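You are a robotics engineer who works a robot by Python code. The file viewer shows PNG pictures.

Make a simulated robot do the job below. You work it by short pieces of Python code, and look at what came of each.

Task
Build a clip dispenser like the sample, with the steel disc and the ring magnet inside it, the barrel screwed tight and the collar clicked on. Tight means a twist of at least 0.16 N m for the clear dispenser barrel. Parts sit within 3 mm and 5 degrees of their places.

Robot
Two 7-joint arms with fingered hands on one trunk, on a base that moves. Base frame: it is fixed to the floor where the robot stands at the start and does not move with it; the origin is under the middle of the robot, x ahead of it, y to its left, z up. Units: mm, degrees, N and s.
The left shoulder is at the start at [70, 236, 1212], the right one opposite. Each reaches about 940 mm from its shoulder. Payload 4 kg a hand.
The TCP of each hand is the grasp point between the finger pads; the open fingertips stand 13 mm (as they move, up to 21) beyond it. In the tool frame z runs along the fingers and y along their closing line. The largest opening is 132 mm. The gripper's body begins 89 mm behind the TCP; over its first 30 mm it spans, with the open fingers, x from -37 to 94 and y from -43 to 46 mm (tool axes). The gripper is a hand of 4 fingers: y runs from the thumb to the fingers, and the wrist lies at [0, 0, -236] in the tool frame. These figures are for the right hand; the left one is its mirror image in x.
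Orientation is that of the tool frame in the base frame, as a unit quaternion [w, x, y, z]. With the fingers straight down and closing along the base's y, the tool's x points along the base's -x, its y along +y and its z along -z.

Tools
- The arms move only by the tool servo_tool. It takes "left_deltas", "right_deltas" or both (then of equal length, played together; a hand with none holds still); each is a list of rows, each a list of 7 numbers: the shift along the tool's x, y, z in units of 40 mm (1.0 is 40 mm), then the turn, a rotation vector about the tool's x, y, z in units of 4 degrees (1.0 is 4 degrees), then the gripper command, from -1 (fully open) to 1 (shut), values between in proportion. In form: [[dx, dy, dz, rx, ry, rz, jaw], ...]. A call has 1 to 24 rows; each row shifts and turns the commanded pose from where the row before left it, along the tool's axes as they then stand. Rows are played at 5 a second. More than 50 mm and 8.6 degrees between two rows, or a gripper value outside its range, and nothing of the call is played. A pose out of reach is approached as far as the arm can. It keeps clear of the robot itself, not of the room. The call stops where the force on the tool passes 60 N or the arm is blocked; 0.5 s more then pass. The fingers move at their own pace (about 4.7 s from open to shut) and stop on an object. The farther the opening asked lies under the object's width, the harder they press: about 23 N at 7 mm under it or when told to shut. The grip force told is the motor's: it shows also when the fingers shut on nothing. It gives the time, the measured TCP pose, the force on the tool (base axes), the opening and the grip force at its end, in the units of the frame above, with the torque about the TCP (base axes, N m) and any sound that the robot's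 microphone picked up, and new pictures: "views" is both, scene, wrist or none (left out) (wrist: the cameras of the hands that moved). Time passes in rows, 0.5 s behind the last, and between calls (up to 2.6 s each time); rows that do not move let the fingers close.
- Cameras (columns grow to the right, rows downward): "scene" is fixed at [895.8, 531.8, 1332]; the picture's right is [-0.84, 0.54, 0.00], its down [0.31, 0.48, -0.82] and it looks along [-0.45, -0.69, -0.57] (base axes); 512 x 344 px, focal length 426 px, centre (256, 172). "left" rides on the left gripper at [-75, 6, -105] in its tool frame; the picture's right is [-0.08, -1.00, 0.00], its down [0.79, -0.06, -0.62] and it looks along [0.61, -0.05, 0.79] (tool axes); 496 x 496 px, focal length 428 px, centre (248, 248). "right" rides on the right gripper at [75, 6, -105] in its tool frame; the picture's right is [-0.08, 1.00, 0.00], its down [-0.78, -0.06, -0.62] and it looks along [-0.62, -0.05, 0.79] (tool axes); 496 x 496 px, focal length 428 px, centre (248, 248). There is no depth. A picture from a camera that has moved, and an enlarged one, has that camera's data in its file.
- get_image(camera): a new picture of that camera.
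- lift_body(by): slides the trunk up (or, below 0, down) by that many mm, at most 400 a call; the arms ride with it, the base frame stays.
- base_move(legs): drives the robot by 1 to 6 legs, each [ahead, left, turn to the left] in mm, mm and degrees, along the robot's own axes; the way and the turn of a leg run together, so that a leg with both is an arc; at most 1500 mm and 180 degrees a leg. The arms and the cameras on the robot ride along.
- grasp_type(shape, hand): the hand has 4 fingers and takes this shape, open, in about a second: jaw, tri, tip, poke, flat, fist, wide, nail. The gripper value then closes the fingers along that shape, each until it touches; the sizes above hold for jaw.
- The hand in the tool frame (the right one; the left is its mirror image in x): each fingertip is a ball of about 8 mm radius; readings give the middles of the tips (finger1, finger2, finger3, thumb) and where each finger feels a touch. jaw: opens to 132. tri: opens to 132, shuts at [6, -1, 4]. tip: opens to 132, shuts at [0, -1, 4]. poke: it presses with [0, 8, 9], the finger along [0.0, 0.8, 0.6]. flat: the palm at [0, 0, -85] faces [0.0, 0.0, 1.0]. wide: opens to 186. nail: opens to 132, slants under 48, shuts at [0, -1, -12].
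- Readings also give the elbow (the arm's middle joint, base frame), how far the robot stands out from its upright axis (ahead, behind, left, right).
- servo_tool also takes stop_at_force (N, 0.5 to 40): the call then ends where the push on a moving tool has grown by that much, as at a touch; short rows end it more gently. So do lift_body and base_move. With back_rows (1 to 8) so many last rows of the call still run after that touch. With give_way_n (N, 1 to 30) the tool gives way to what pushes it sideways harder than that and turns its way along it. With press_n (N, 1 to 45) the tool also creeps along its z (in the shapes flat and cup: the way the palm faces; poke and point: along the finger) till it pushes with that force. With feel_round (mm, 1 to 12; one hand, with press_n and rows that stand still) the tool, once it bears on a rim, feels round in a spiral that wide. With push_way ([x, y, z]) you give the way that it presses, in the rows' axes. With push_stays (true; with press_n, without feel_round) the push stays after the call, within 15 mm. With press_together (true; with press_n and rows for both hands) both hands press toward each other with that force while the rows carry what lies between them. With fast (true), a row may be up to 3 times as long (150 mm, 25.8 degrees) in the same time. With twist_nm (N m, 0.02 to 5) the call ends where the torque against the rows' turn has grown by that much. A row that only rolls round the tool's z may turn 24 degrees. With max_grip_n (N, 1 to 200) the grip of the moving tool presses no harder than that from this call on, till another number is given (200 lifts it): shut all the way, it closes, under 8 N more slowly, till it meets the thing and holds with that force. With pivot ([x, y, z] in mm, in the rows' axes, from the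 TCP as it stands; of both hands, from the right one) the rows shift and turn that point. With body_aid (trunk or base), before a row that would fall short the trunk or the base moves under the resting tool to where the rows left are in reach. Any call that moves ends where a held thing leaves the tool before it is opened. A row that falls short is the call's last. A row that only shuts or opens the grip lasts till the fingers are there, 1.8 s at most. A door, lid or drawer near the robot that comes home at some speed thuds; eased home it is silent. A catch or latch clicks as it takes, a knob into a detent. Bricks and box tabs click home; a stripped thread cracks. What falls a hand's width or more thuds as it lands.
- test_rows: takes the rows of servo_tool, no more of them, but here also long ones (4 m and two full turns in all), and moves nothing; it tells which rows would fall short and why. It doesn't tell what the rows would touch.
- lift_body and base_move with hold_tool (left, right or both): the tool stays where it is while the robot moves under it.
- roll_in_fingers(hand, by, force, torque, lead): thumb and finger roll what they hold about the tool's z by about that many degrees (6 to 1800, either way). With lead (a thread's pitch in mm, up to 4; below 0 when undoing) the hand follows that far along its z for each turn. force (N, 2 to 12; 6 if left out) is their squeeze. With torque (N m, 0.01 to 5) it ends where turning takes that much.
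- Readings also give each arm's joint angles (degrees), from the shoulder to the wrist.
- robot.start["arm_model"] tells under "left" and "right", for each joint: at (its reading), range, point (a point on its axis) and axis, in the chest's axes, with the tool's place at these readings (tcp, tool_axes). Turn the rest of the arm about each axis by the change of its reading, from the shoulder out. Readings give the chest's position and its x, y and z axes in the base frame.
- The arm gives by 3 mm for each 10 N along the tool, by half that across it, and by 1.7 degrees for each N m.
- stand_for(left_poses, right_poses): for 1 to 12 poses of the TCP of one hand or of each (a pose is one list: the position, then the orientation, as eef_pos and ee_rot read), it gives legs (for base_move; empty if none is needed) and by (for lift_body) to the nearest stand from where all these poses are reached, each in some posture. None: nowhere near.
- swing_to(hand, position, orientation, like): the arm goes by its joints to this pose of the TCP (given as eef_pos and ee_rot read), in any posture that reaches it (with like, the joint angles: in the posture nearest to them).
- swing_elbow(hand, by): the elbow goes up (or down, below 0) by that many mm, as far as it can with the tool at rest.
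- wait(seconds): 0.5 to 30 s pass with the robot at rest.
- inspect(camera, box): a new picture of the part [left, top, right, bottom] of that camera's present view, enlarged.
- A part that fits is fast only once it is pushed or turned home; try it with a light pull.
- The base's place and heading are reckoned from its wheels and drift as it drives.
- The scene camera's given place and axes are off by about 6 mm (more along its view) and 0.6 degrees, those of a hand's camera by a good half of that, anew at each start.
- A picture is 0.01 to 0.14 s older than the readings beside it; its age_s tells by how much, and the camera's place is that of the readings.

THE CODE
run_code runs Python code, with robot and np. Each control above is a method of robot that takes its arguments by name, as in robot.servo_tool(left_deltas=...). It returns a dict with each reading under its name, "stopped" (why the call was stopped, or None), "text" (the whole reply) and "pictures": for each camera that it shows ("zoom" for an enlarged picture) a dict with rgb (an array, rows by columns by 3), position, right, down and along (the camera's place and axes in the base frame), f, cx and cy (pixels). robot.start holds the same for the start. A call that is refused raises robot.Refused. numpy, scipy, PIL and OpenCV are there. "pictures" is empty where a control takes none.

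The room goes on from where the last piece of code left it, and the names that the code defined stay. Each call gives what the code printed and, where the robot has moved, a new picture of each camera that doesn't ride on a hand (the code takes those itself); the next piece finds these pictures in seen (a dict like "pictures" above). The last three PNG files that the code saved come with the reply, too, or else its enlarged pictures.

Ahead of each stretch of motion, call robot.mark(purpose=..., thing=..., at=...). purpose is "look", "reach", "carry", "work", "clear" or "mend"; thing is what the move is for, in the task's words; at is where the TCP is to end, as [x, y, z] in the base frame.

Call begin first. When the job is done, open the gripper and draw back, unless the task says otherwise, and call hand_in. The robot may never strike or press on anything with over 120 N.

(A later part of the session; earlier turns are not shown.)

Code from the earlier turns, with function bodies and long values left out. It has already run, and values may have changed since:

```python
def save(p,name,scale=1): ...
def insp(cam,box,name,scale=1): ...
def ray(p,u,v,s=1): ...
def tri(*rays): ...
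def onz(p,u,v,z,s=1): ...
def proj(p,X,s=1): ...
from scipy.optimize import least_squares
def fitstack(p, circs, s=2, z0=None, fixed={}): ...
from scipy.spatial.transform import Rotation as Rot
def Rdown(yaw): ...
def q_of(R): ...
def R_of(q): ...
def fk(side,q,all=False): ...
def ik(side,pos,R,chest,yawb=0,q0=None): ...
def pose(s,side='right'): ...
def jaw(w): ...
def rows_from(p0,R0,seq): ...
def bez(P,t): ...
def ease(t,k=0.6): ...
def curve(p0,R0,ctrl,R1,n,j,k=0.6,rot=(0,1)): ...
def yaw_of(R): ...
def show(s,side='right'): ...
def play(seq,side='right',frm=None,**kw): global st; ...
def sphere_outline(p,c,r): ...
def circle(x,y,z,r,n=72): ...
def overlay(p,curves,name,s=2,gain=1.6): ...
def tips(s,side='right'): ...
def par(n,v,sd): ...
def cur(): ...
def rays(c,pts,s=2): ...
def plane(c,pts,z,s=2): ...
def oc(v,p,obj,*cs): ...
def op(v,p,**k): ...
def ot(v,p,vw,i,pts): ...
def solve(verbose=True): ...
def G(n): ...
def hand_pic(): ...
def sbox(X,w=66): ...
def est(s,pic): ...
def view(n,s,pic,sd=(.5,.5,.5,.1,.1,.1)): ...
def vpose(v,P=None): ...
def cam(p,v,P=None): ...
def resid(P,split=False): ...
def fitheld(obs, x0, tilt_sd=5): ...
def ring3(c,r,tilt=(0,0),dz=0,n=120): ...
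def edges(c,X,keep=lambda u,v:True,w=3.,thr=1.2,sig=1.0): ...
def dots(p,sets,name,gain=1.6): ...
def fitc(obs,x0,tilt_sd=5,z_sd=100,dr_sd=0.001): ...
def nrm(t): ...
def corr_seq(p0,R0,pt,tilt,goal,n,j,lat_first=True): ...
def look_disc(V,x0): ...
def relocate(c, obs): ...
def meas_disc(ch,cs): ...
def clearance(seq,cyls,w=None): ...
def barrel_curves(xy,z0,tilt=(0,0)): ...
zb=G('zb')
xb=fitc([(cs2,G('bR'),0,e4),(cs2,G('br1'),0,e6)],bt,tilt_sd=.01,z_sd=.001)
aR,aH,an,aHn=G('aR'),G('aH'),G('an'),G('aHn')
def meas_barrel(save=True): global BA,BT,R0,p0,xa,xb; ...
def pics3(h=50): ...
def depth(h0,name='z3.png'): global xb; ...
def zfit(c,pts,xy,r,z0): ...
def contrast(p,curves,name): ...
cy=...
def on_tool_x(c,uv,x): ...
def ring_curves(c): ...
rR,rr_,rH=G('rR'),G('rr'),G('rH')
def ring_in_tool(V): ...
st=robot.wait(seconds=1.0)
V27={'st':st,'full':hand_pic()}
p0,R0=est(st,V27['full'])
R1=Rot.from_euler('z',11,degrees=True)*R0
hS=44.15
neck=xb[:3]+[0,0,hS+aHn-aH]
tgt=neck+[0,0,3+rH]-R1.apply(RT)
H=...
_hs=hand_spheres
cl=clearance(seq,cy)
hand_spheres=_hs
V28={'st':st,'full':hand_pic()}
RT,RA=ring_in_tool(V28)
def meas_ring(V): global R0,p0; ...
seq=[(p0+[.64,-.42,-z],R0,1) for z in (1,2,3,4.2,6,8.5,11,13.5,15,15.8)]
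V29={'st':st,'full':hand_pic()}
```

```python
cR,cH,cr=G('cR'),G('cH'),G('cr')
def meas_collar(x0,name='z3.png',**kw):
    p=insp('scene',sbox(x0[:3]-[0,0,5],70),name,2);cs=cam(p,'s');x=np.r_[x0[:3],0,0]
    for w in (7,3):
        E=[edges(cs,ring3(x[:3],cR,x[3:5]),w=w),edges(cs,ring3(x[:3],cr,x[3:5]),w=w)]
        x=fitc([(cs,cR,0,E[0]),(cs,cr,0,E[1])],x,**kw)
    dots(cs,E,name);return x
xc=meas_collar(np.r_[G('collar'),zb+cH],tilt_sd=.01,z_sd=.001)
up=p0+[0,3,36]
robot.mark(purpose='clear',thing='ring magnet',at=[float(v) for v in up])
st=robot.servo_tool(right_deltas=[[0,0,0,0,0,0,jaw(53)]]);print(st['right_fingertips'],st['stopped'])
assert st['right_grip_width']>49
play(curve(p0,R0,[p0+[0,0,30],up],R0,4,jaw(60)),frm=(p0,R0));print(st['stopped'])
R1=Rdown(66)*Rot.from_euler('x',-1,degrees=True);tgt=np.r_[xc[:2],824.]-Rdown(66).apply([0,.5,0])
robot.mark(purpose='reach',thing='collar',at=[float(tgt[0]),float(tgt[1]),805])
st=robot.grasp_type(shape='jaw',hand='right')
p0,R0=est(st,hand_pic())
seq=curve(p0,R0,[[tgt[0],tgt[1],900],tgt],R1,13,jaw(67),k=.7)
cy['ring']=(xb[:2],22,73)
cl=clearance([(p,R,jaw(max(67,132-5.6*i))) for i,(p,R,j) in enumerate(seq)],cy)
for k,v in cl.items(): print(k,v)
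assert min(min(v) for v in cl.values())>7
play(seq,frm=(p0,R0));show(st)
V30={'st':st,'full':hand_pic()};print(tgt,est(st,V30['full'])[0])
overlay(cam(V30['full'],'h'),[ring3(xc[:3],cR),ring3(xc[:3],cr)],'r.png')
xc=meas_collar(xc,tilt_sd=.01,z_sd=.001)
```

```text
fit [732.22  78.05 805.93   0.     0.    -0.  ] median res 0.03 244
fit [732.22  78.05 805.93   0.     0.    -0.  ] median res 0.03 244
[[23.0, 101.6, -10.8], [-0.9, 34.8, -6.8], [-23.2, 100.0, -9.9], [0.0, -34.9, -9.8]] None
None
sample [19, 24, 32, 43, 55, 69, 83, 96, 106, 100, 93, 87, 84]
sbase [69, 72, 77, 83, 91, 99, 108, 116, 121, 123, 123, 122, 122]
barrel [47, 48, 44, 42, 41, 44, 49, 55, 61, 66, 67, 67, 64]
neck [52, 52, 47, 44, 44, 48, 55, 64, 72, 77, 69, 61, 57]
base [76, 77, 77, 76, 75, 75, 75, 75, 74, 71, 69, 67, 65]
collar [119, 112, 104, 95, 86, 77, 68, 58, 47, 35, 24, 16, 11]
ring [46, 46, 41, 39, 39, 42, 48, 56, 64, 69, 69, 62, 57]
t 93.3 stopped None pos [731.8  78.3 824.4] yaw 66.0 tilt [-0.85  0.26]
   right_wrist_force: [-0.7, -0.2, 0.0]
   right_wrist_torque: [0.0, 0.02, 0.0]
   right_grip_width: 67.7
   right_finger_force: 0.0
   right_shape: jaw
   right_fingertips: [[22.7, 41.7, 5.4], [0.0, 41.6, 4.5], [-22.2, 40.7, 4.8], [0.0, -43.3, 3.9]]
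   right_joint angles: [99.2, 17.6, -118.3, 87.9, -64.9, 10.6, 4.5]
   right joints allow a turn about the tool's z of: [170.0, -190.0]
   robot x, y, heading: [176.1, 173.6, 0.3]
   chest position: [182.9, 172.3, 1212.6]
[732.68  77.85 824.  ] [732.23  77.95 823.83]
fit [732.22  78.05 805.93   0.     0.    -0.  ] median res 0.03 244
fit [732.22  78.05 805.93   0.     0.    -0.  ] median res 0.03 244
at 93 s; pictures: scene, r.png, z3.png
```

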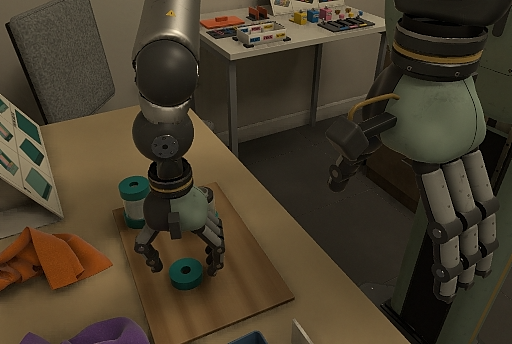

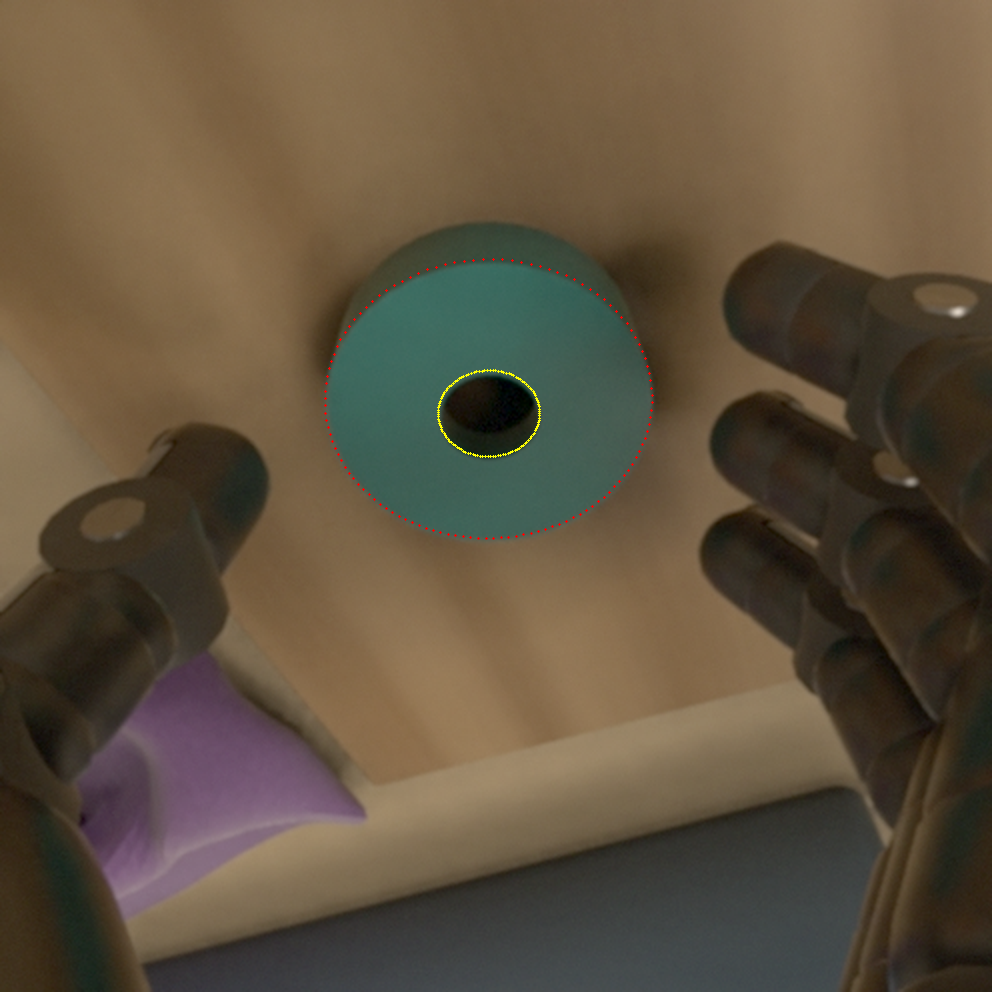

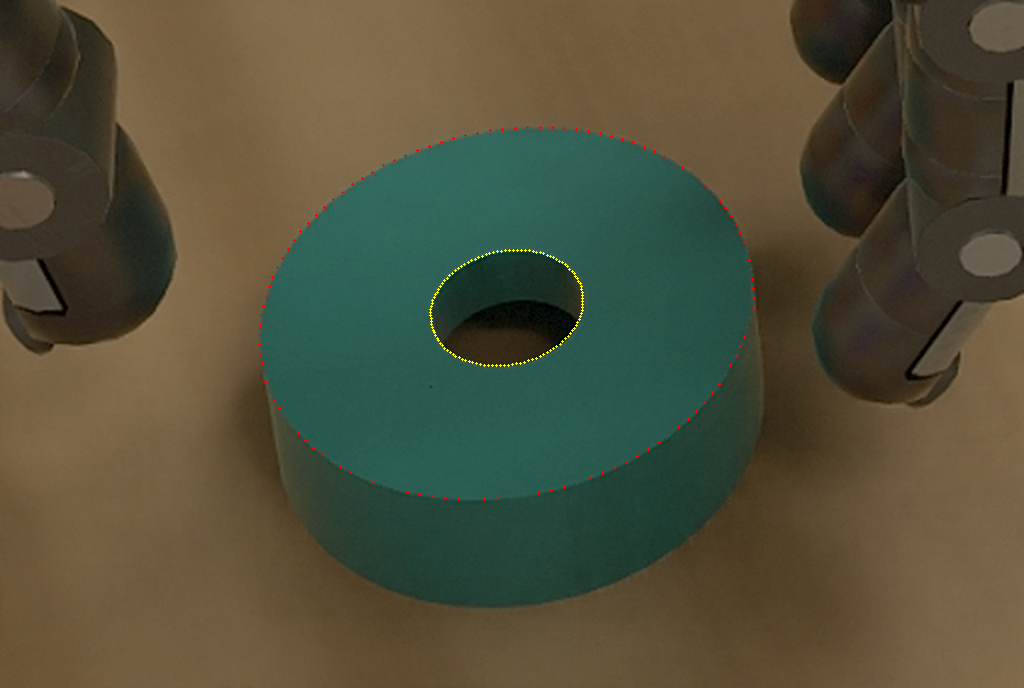

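```python
p0,R0=est(st,V30['full']);tgt=np.r_[xc[:2],805.]-Rdown(66).apply([.3,.5,0])
seq=curve(p0,R0,[[tgt[0],tgt[1],818],tgt],R1,4,[jaw(w) for w in (67,67,62,59)])+[(tgt,R1,1)]*4
play(seq,frm=(p0,R0),max_grip_n=20);show(st)
V31={'st':st,'full':hand_pic()};print(tgt,est(st,V31['full'])[0])
overlay(cam(V31['full'],'h'),[ring3(xc[:3],cR),ring3(xc[:3],cr)],'r.png')
xc=meas_collar(xc,z_sd=.3)
```

```text
t 96.7 stopped None pos [732.5  78.9 806.1] yaw 65.9 tilt [-0.79  0.58]
   right_wrist_force: [0.2, -1.1, 0.4]
   right_mean force: [0.35, -0.21, 0.2]
   right_wrist_torque: [0.01, 0.03, 0.01]
   right_grip_width: 40.4
   right_finger_force: 20.3
   right_shape: jaw
   right_fingertips: [[23.0, 20.8, 4.6], [-0.2, 31.1, 5.0], [-22.8, 21.8, 5.6], [0.7, -35.5, 2.9]]
   right_touch: [[18.5, 16.8, 5.2], [2.5, 25.3, 5.0], [-20.1, 17.5, 4.5], [-0.7, -26.9, 4.7]]
   right_joint angles: [97.5, 17.1, -119.9, 86.8, -62.3, 9.5, 4.2]
   right joints allow a turn about the tool's z of: [170.0, -190.0]
   robot x, y, heading: [176.1, 173.6, 0.3]
   chest position: [183.1, 172.0, 1214.9]
[732.8   78.13 805.  ] [733.61  78.54 804.85]
fit [733.41  77.56 805.86   0.21   0.93  -0.  ] median res 0.03 231
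fit [733.38  77.49 805.78   0.22   0.94  -0.  ] median res 0.03 224
at 97 s; pictures: scene, r.png, z3.png
```

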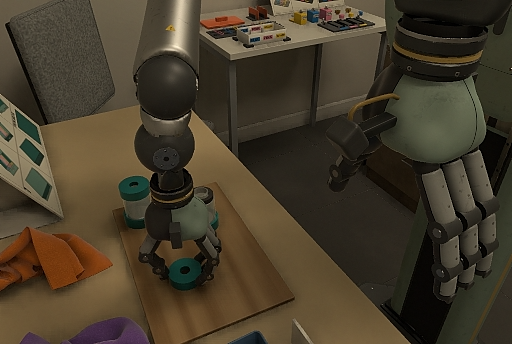

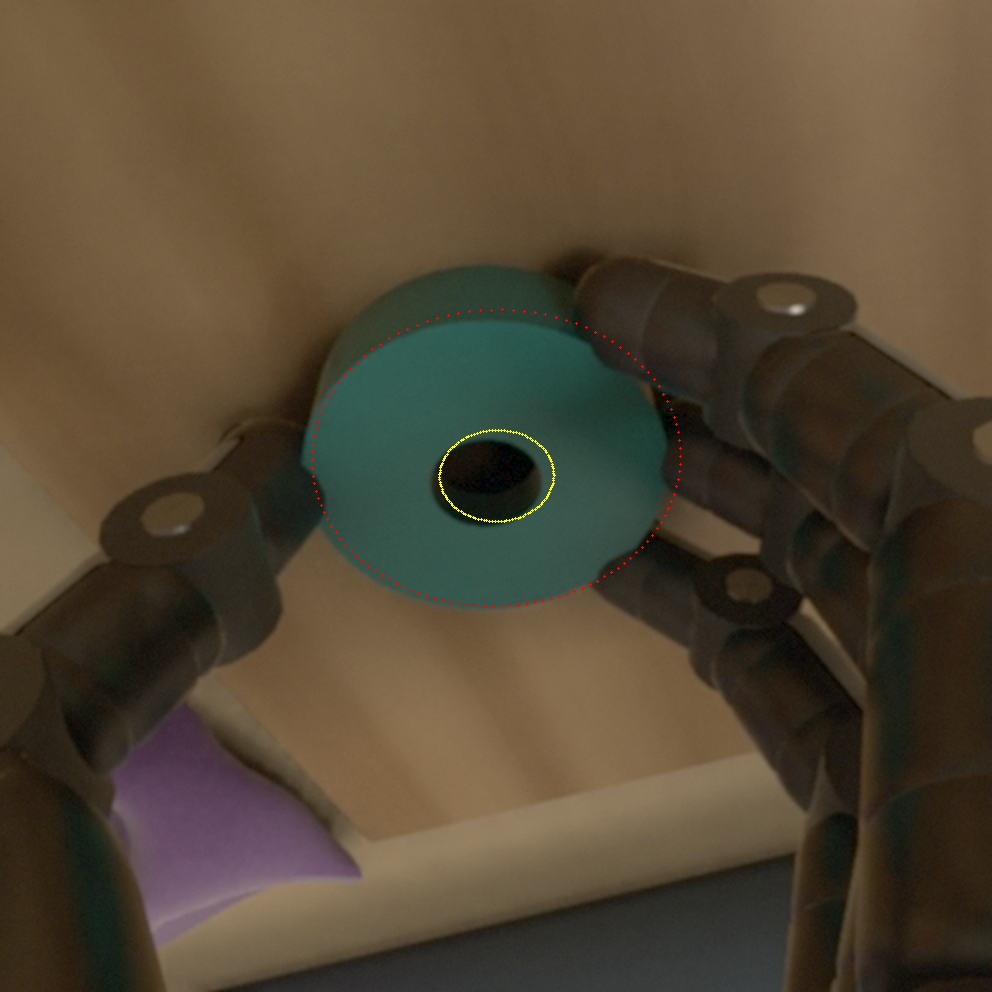

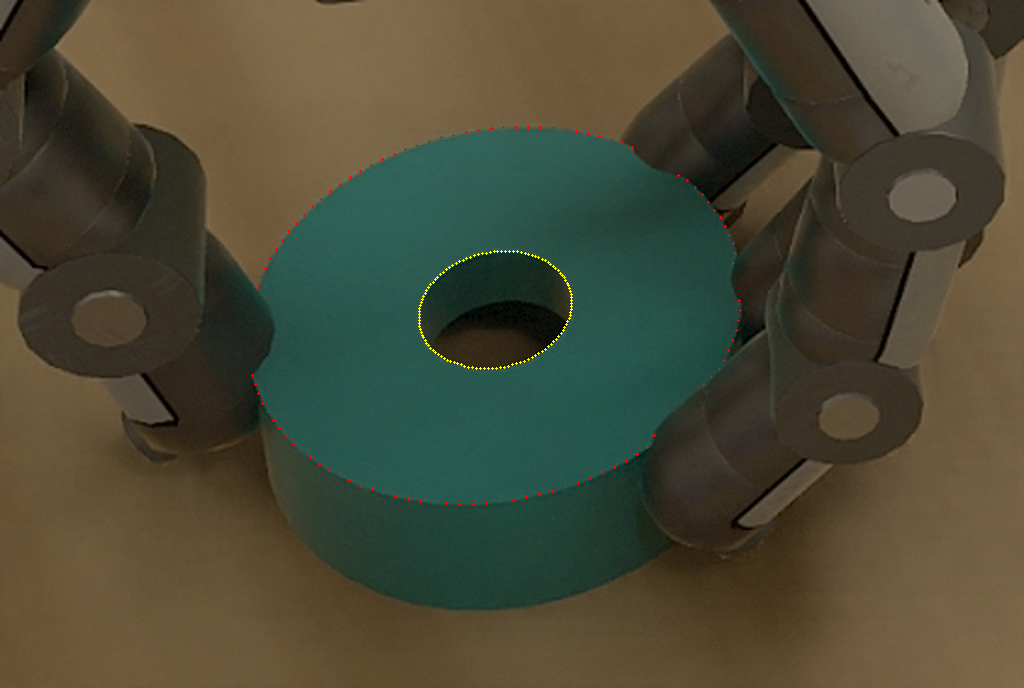

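```python
p0,R0=est(st,V31['full']);CT=R0.inv().apply(xc[:3]-p0);print(CT)
tgt=neck+[0,0,3+cH]-R1.apply(CT)
seq=curve(p0,R0,[p0+[0,0,105],tgt+[0,0,45],tgt],R1,13,1,k=.8)
H=np.r_[_hs(50),[[24*np.cos(t),24*np.sin(t),13.5,4] for t in np.linspace(0,6.28,24)]]
hand_spheres=lambda w:H
cl=clearance(seq,cy);hand_spheres=_hs
for k,v in cl.items(): print(k,v)
assert min(cl['sample'])>8 and min(cl['barrel'])>7 and min(cl['neck'][:-2])>6
robot.mark(purpose='carry',thing='collar',at=[float(tgt[0]),float(tgt[1]),872])
play(seq,frm=(p0,R0));show(st)
V32={'st':st,'full':hand_pic()};print(tgt,est(st,V32['full'])[0])
V32['h2']=insp('right',[100,40,400,340],'z1.png',2);overlay(V32['h2'],[],'z1.png',gain=1.8)
V32['s']=insp('scene',sbox(neck-[0,0,2],80),'z2.png',2);overlay(V32['s'],[],'z2.png',gain=1.8)
```

```text
[ 1.04 -0.21 -0.94]
sample [76, 81, 89, 99, 105, 95, 85, 76, 68, 60, 53, 46, 43]
sbase [116, 122, 121, 119, 118, 116, 114, 112, 110, 105, 98, 91, 86]
barrel [51, 61, 62, 58, 51, 43, 37, 35, 37, 36, 29, 20, 15]
neck [46, 54, 65, 67, 60, 48, 38, 27, 24, 22, 16, 10, 6]
base [63, 65, 65, 66, 69, 71, 74, 78, 81, 80, 73, 64, 59]
collar [-8, -3, 11, 28, 45, 60, 72, 83, 93, 100, 103, 101, 98]
ring [45, 54, 65, 60, 52, 42, 33, 27, 28, 27, 20, 11, 6]
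t 99.7 stopped None pos [651.2 -21.4 885.7] yaw 65.9 tilt [-1.01  0.3 ]
   right_wrist_force: [-0.1, 0.1, 0.1]
   right_wrist_torque: [-0.02, 0.02, 0.02]
   right_grip_width: 40.3
   right_finger_force: 20.0
   right_shape: jaw
   right_fingertips: [[23.0, 20.8, 4.6], [-0.2, 31.1, 5.0], [-22.8, 21.8, 5.6], [0.7, -35.5, 2.9]]
   right_touch: [[18.2, 17.7, 4.8], [1.0, 26.2, 4.6], [-19.9, 16.7, 5.6], [-1.1, -26.5, 3.3]]
   right_joint angles: [109.2, 38.9, -118.1, 114.6, -69.5, 8.0, 7.6]
   right joints allow a turn about the tool's z of: [160.0, -180.0]
   robot x, y, heading: [176.1, 173.6, 0.3]
   chest position: [182.4, 170.3, 1213.7]
[650.8  -21.35 885.28] [651.86 -21.39 884.76]
at 100 s; pictures: scene, z1.png, z2.png
```

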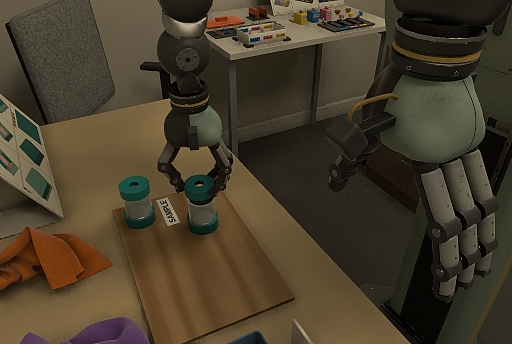

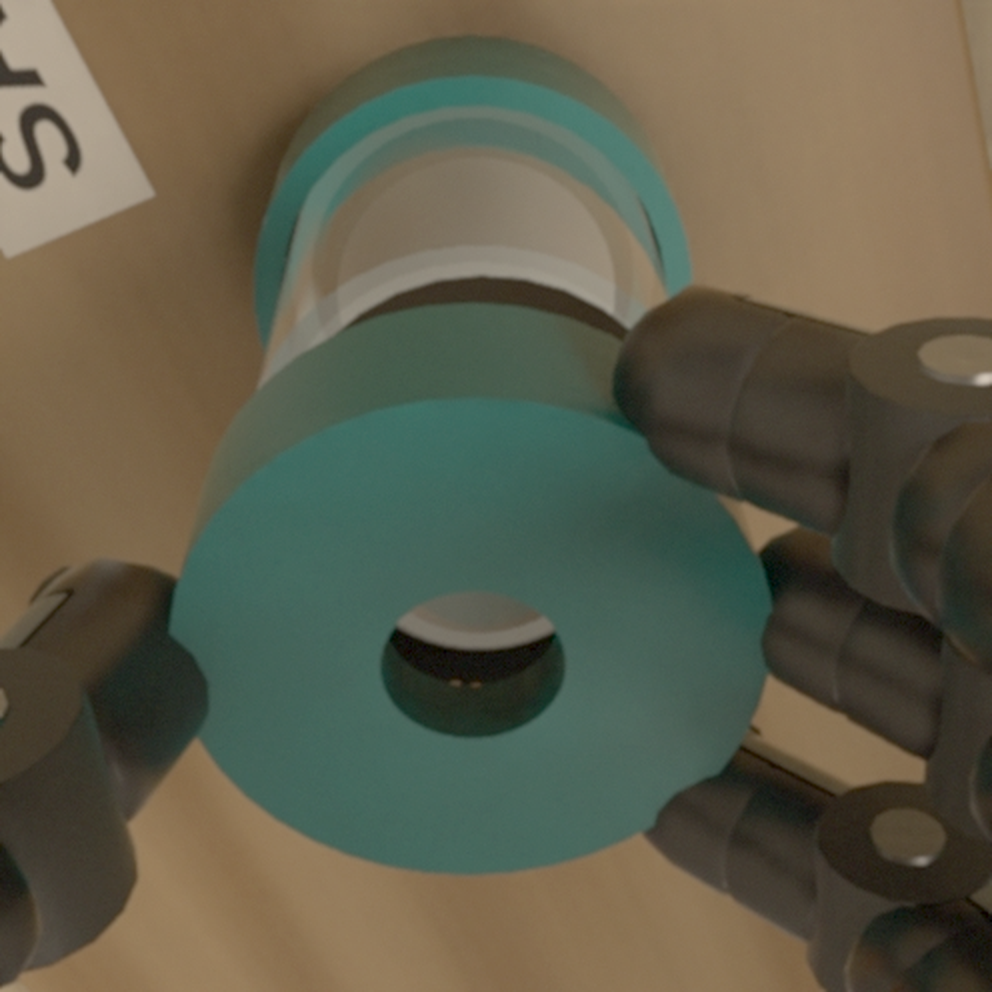

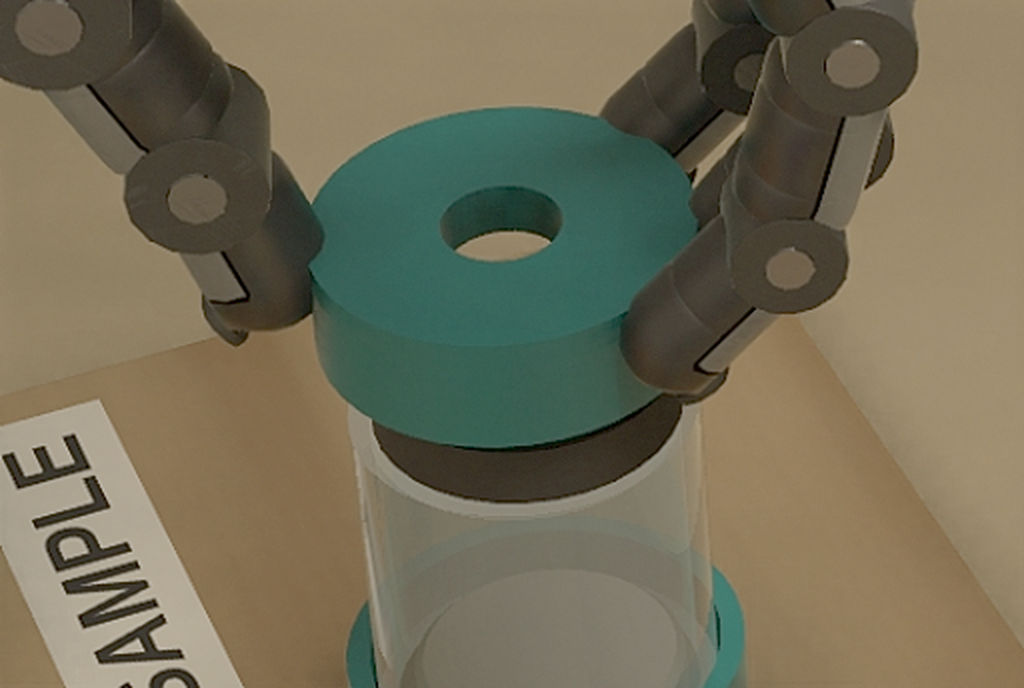

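```python
CA=None
def meas_top(V,first=False):
    global p0,R0,CT,CA,xb
    pb_=insp('scene',sbox(xb[:3],66),'z3.png',2);c2=cam(pb_,'s')
    for w in (6,2.5):
        vc=proj(c2,xb[:3],2)[0,1];v3=proj(c2,xb[:3]-[0,0,20],2)[0,1]
        xb=fitc([(c2,G('bR'),0,edges(c2,ring3(xb[:3],G('bR')),lambda u,v:v>vc-20,w=w)),(c2,G('bR'),-G('bH'),edges(c2,ring3(xb[:3],G('bR'),dz=-G('bH')),lambda u,v:v>v3+30,w=w))],xb,tilt_sd=.01,z_sd=.001)
    ch=cam(V['h2'],'h');cs=cam(V['s'],'s');sh=xb[:3]+[0,0,hS];tt=np.zeros(3)
    for w in (7,3):
        vc=proj(ch,xb[:3],2)[0,1]
        e3=edges(ch,ring3(xb[:3],G('bR')),lambda u,v:v<min(vc,280),w=w);e5=edges(ch,ring3(sh,aR),lambda u,v:v<297,w=w) if first else []
        ch,t=relocate(ch,[(xb[:3],G('bR'),e3),(sh,aR,e5)]);tt+=t
    p0,R0=est(st,V['full']);p0=p0+tt
    if first: x=fitc([(ch,cR,0,[(472,398),(472,874),(171,620),(772,610)]),(ch,cr,0,[(472,592),(472,737),(381,664),(566,664)]),(cs,cR,0,[(520,107),(490,346)])],p0)
    else: x=np.r_[p0+R0.apply(CT),np.degrees(R0.apply(CA)[:2])]
    for w in (6,2.5):
        o=[(ch,cR,0,edges(ch,ring3(x[:3],cR,x[3:5]),w=w)),(ch,cr,0,edges(ch,ring3(x[:3],cr,x[3:5]),w=w)),(cs,cR,0,edges(cs,ring3(x[:3],cR,x[3:5]),w=w)),(cs,cr,0,edges(cs,ring3(x[:3],cr,x[3:5]),w=w))]
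        x=fitc(o,x)
    CT=R0.inv().apply(x[:3]-p0);CA=R0.inv().apply(nrm(x[3:5]))
    print('collar top - base axis',x[:2]-xb[:2],'height over board %.2f'%(x[2]-zb),'tilt',x[3:5],'in tool',CT);dots(ch,[e3,e5,o[0][3],o[1][3]],'z1.png');dots(cs,[o[2][3],o[3][3]],'z2.png');return x
xq=meas_top(V32,True)
```

```text
fit [650.56 -22.44 808.66  -0.    -0.    -0.  ] median res 0.03 122
fit [650.56 -22.44 808.66  -0.    -0.    -0.  ] median res 0.03 122
cam shift [-0.43 -0.07  0.07] res 0.04
cam shift [-0.01  0.    0.  ] res 0.04
fit [651.93 -21.59 885.74  -1.97   2.69  -0.  ] median res 0.07 14
fit [651.92 -21.53 885.73   0.38   1.3   -0.  ] median res 0.07 460
fit [651.92 -21.53 885.73   0.36   1.31  -0.  ] median res 0.07 444
collar top - base axis [1.35 0.9 ] height over board 96.92 tilt [0.36 1.31] in tool [-0.12 -0.46 -0.91]
at 100 s; pictures: z3.png, z1.png, z2.png
```

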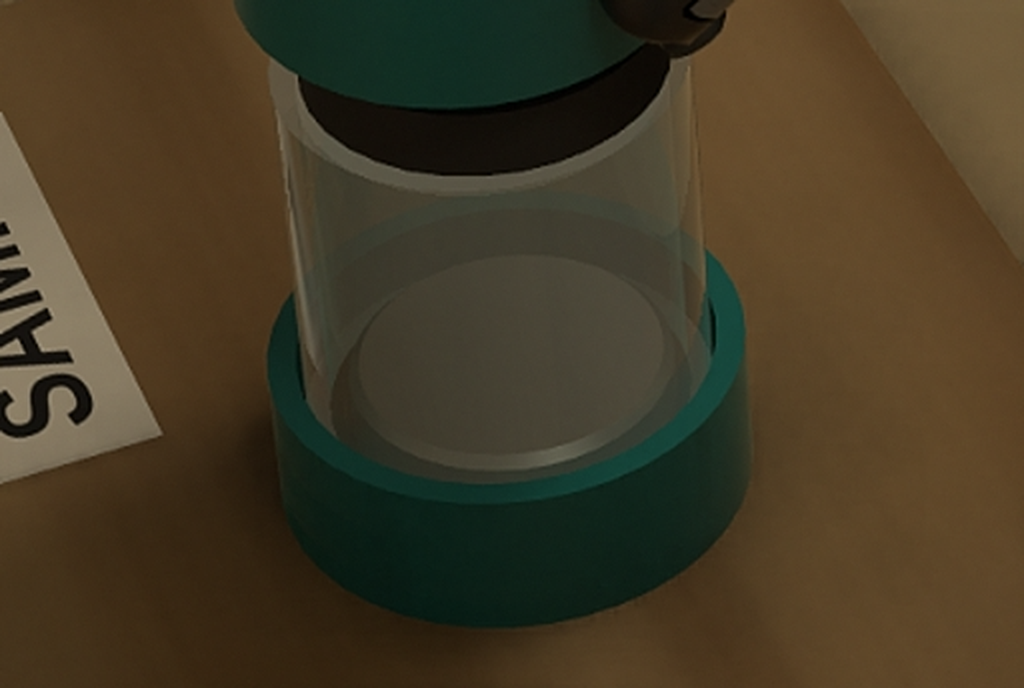

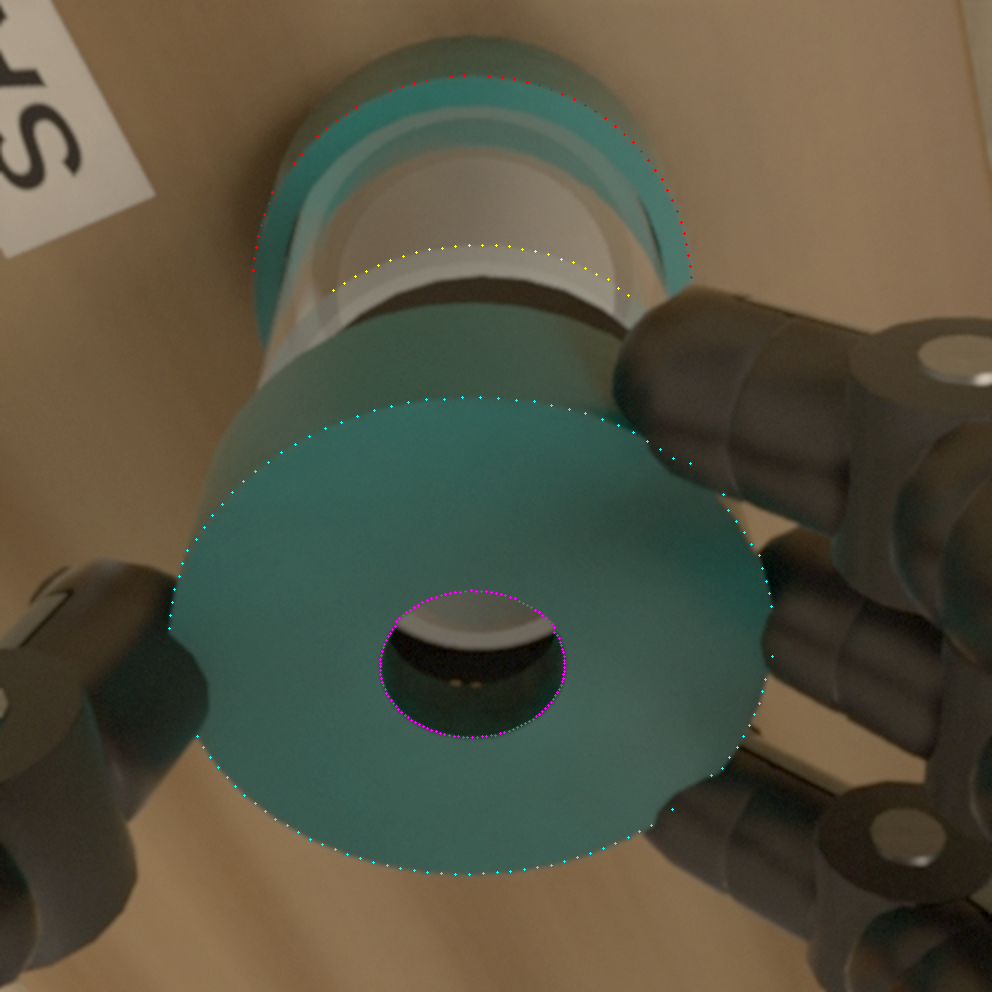

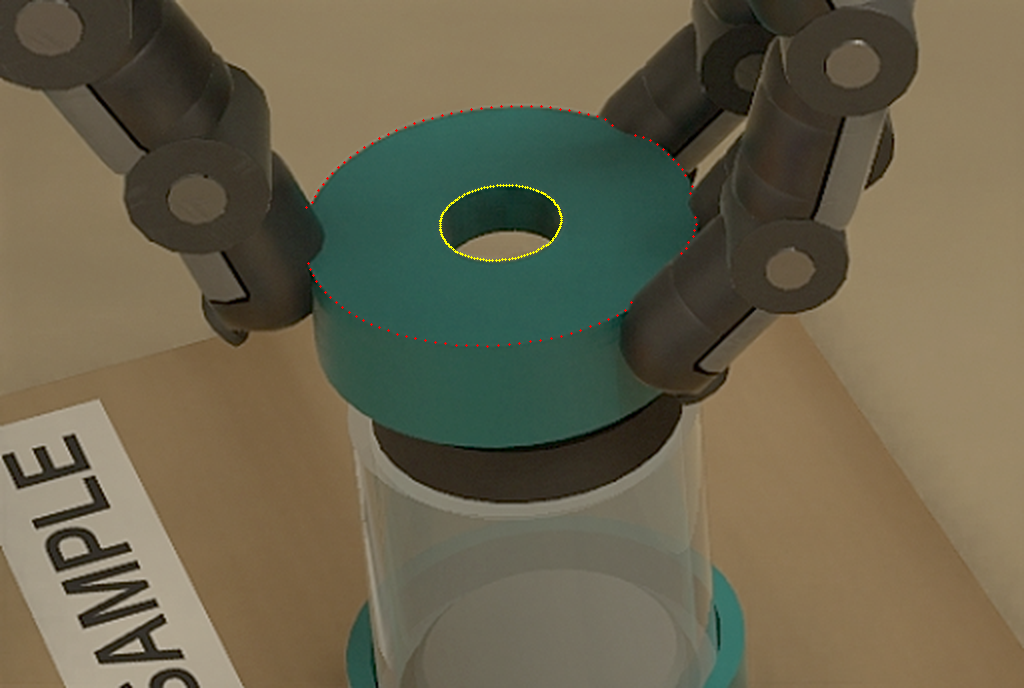

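```python
play(corr_seq(p0,R0,xq[:3],xq[3:5],np.r_[xb[:2],zb+91.3],4,1),frm=(p0,R0),stop_at_force=3);show(st)
def look_top():
    V={'st':st,'full':hand_pic()};V['h2']=insp('right',[100,40,400,340],'z1.png',2);V['s']=insp('scene',sbox(neck-[0,0,2],80),'z2.png',2);return meas_top(V)
xq=look_top()
```

```text
t 101.0 stopped None pos [649.1 -21.9 880. ] yaw 66.2 tilt [-0.9  1.6]
   right_wrist_force: [1.0, -0.2, 0.0]
   right_wrist_torque: [0.01, -0.04, -0.03]
   right_grip_width: 40.3
   right_finger_force: 19.9
   right_shape: jaw
   right_fingertips: [[23.0, 20.8, 4.6], [-0.2, 31.1, 5.0], [-22.8, 21.8, 5.6], [0.7, -35.5, 2.9]]
   right_touch: [[19.6, 16.9, 4.4], [1.1, 26.2, 4.9], [-19.7, 17.2, 5.1], [-1.1, -26.7, 4.0]]
   right_joint angles: [108.5, 40.4, -118.2, 115.1, -68.3, 7.1, 6.6]
   right joints allow a turn about the tool's z of: [170.0, -180.0]
   robot x, y, heading: [176.1, 173.6, 0.3]
   chest position: [182.3, 170.2, 1213.7]
fit [650.56 -22.44 808.66  -0.    -0.    -0.  ] median res 0.03 122
fit [650.56 -22.44 808.66  -0.    -0.    -0.  ] median res 0.03 122
cam shift [0.74 0.55 0.14] res 0.02
cam shift [ 0.    0.   -0.02] res 0.02
fit [650.34 -22.3  880.19   0.19  -0.07  -0.  ] median res 0.04 456
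fit [650.33 -22.29 880.19   0.19  -0.07  -0.  ] median res 0.04 438
collar top - base axis [-0.23  0.15] height over board 91.38 tilt [ 0.19 -0.07] in tool [-0.38 -0.62 -0.55]
at 101 s; pictures: scene, z3.png, z1.png, z2.png
```

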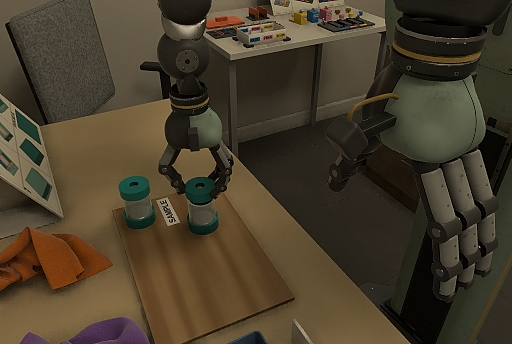

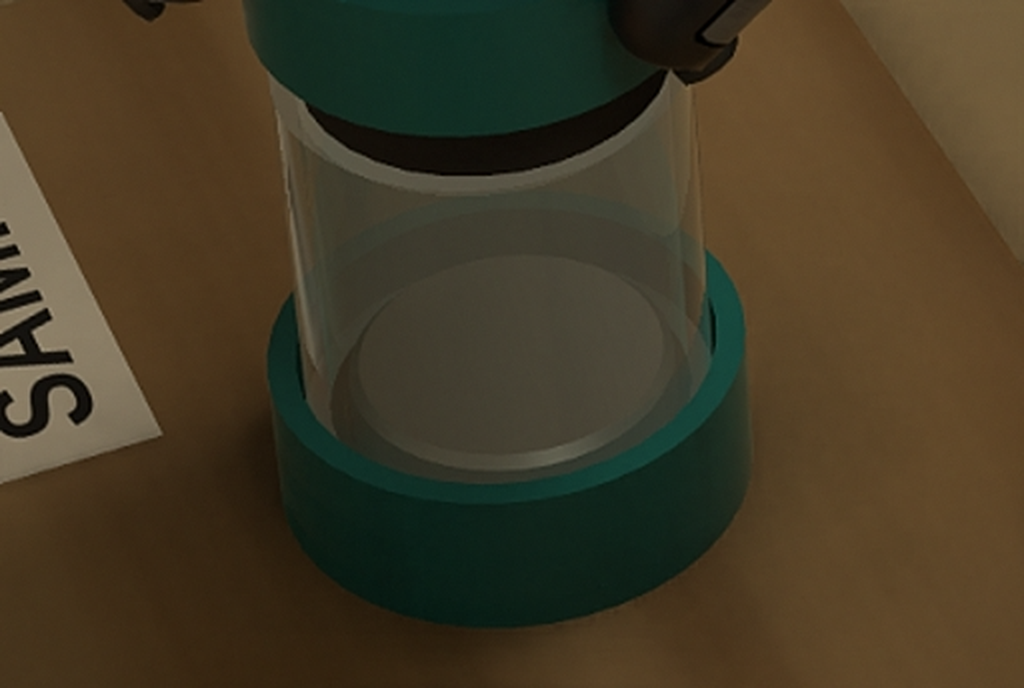

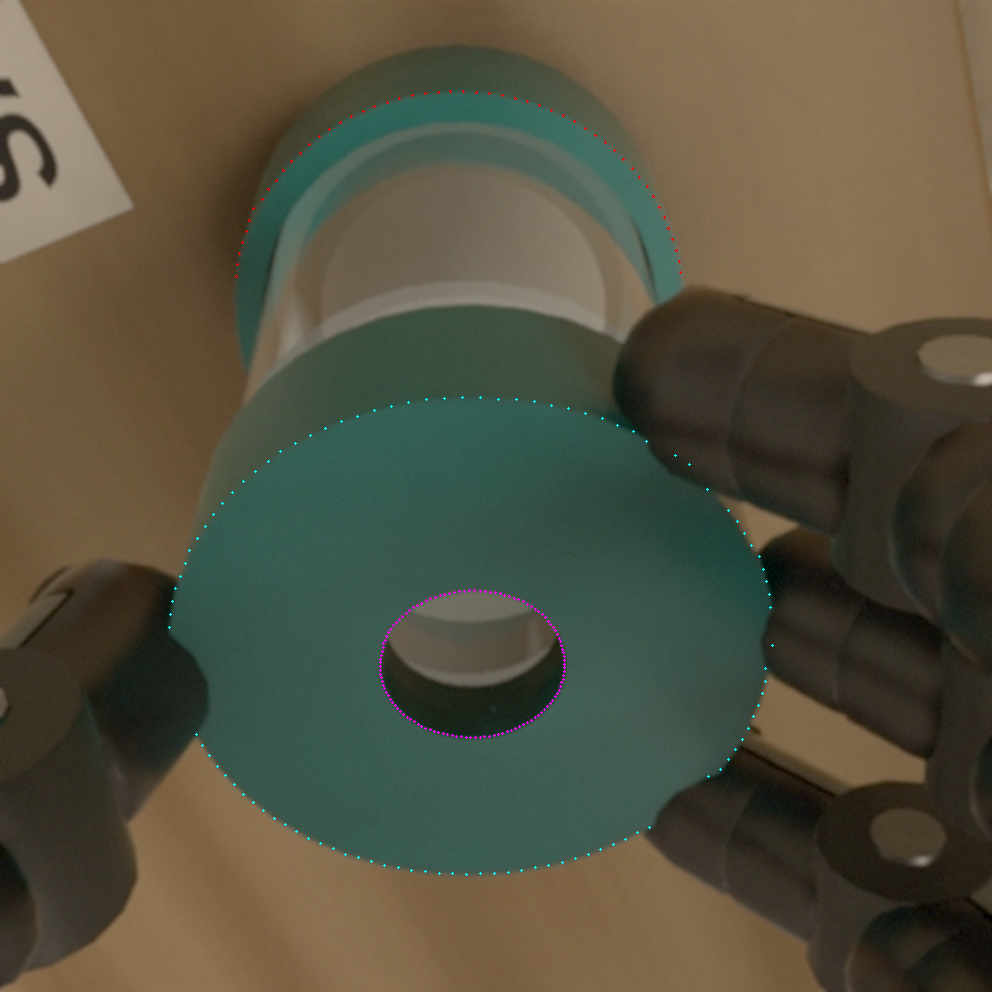

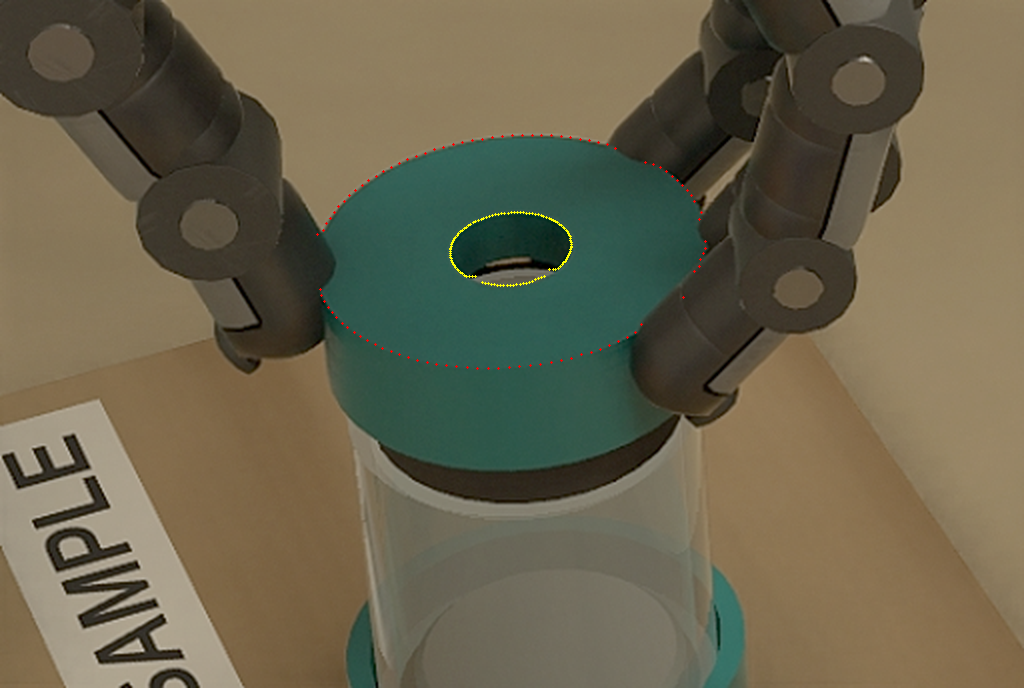

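```python
robot.mark(purpose='work',thing='collar',at=[float(p0[0]),float(p0[1]),870.5])
seq=[(p0+[.35,-.15,-1.3*i],R0,1) for i in range(1,15)]
play(seq,frm=(p0,R0),stop_at_force=20,max_grip_n=23);show(st)
xq=look_top()
```

```text
t 104.5 stopped stopped in row 14 (right hand): the force on the tool changed by as much as was asked; the commanded pose now lies on the row's line, as far along as the tool got pos [650.1 -22.5 869.9] yaw 66.2 tilt [-0.81  1.66]
   right_wrist_force: [-0.6, -0.3, 4.1]
   right_wrist_torque: [0.04, -0.01, 0.01]
   right_grip_width: 40.9
   right_finger_force: 23.0
   right_shape: jaw
   right_fingertips: [[23.3, 20.6, 4.1], [-0.2, 31.1, 5.0], [-22.8, 21.8, 5.6], [0.0, -33.4, 3.3]]
   right_touch: [[18.7, 16.9, 4.5], [1.0, 25.6, 5.3], [-20.3, 17.0, 5.3], [-1.3, -27.3, 3.4]]
   right_joint angles: [107.1, 40.2, -118.4, 114.5, -67.7, 6.0, 6.2]
   right joints allow a turn about the tool's z of: [170.0, -180.0]
   robot x, y, heading: [176.1, 173.6, 0.3]
   chest position: [181.9, 170.3, 1213.6]
   heard: snap
   stopped in row 14 (right hand): the force on the tool changed by as much as was asked; the commanded pose now lies on the row's line, as far along as the tool got
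fit [650.87 -22.12 808.66   0.     0.    -0.  ] median res 0.04 122
fit [650.87 -22.12 808.66   0.     0.    -0.  ] median res 0.04 122
cam shift [-0.35  0.05  0.1 ] res 0.03
cam shift [-0.01 -0.02  0.08] res 0.03
fit [650.74 -21.95 870.94   0.04   0.27  -0.  ] median res 0.04 466
fit [650.74 -21.95 870.94   0.04   0.27  -0.  ] median res 0.04 440
collar top - base axis [-0.13  0.17] height over board 82.13 tilt [0.04 0.27] in tool [-0.37 -0.55 -1.46]
at 104 s; pictures: scene, z3.png, z1.png, z2.png
```

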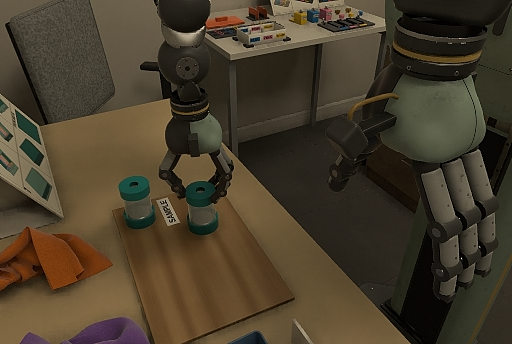

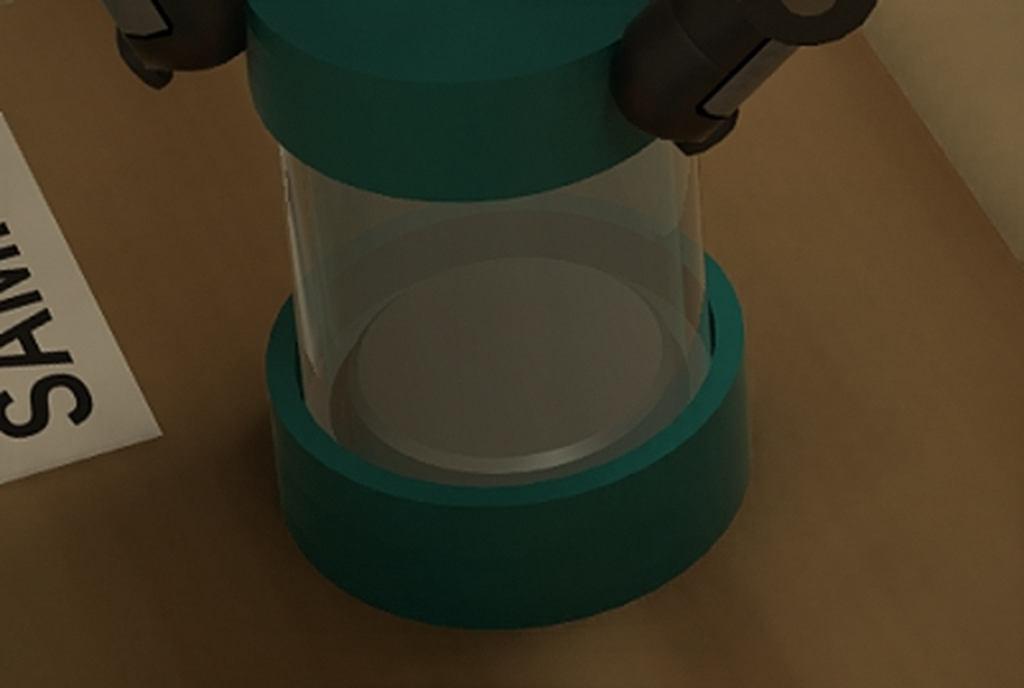

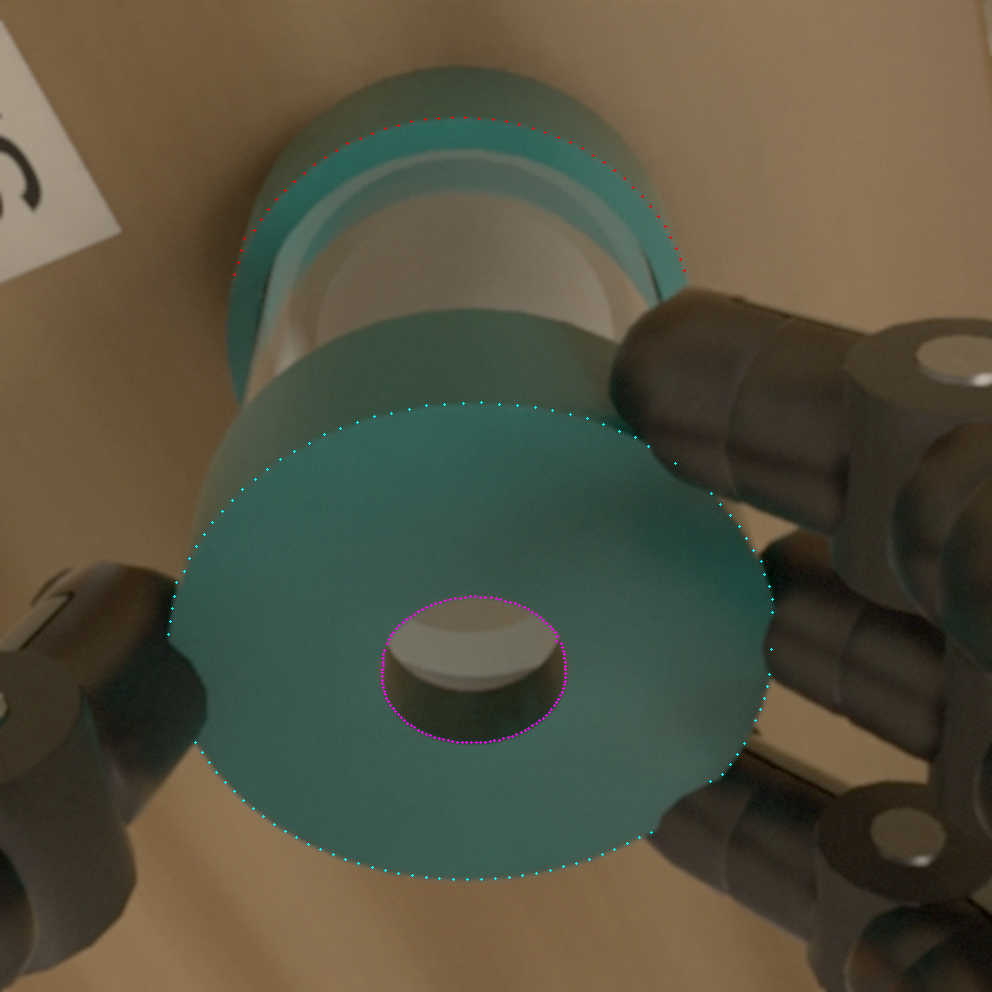

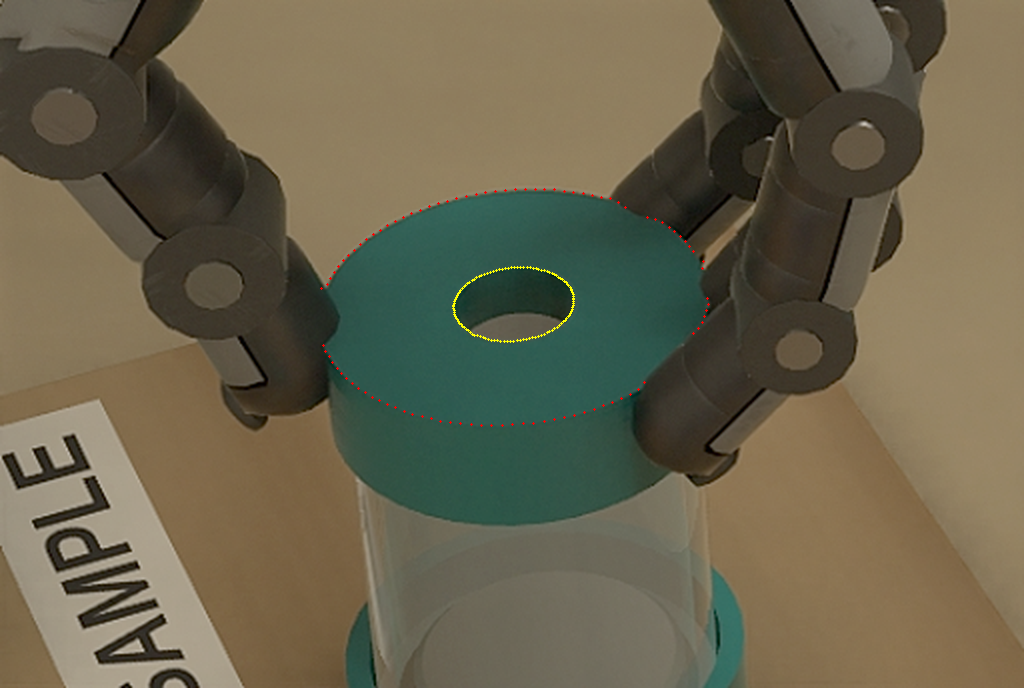

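```python
pc0,Rc0=p0.copy(),R0
play([(p0+[0,0,z],R0,1) for z in (2,4.5,6.5)]+[(p0+[0,0,6.5],R0,1)],frm=(p0,R0));show(st)
p=insp('scene',sbox(xb[:3]+[0,0,25],110),'z3.png',2);c2=cam(p,'s')
def zoff(c,cen,r,keep):
    dz=5
    for w in (6,2.5):
        v0=proj(c,cen+[0,0,dz],2)[0,1];E=edges(c,ring3(cen+[0,0,dz],r),lambda u,v:keep(v-v0),w=w)
        dz=least_squares(lambda z:(np.linalg.norm(plane(c,E,cen[2]+z[0])[:,:2]-cen[:2],axis=1)-r)/.2,[dz],loss='soft_l1').x[0]
    return dz,E
d1,E1=zoff(c2,xb[:3]-[0,0,G('bH')],G('bR'),lambda v:v>30);d2,E2=zoff(c2,xq[:3],cR,lambda v:v<-30)
print('base up',d1,'collar up',d2);dots(c2,[E1,E2],'z3.png')
```

```text
t 105.5 stopped None pos [648.  -22.8 875.9] yaw 66.2 tilt [-0.81  1.66]
   right_wrist_force: [0.9, -0.2, -2.3]
   right_wrist_torque: [0.02, 0.02, 0.03]
   right_grip_width: 40.6
   right_finger_force: 23.1
   right_shape: jaw
   right_fingertips: [[23.3, 20.6, 4.1], [-0.1, 31.7, 4.8], [-22.8, 21.8, 5.6], [0.0, -33.4, 3.3]]
   right_touch: [[18.1, 16.9, 5.0], [0.9, 26.6, 4.7], [-20.7, 17.0, 6.9], [-1.2, -26.2, 3.0]]
   right_joint angles: [107.6, 40.5, -118.0, 115.0, -68.3, 6.4, 6.5]
   right joints allow a turn about the tool's z of: [170.0, -180.0]
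   robot x, y, heading: [176.1, 173.6, 0.3]
   chest position: [182.5, 170.2, 1213.7]
base up 5.766338896266737 collar up 5.536655716840933
at 106 s; pictures: scene, z3.png
```

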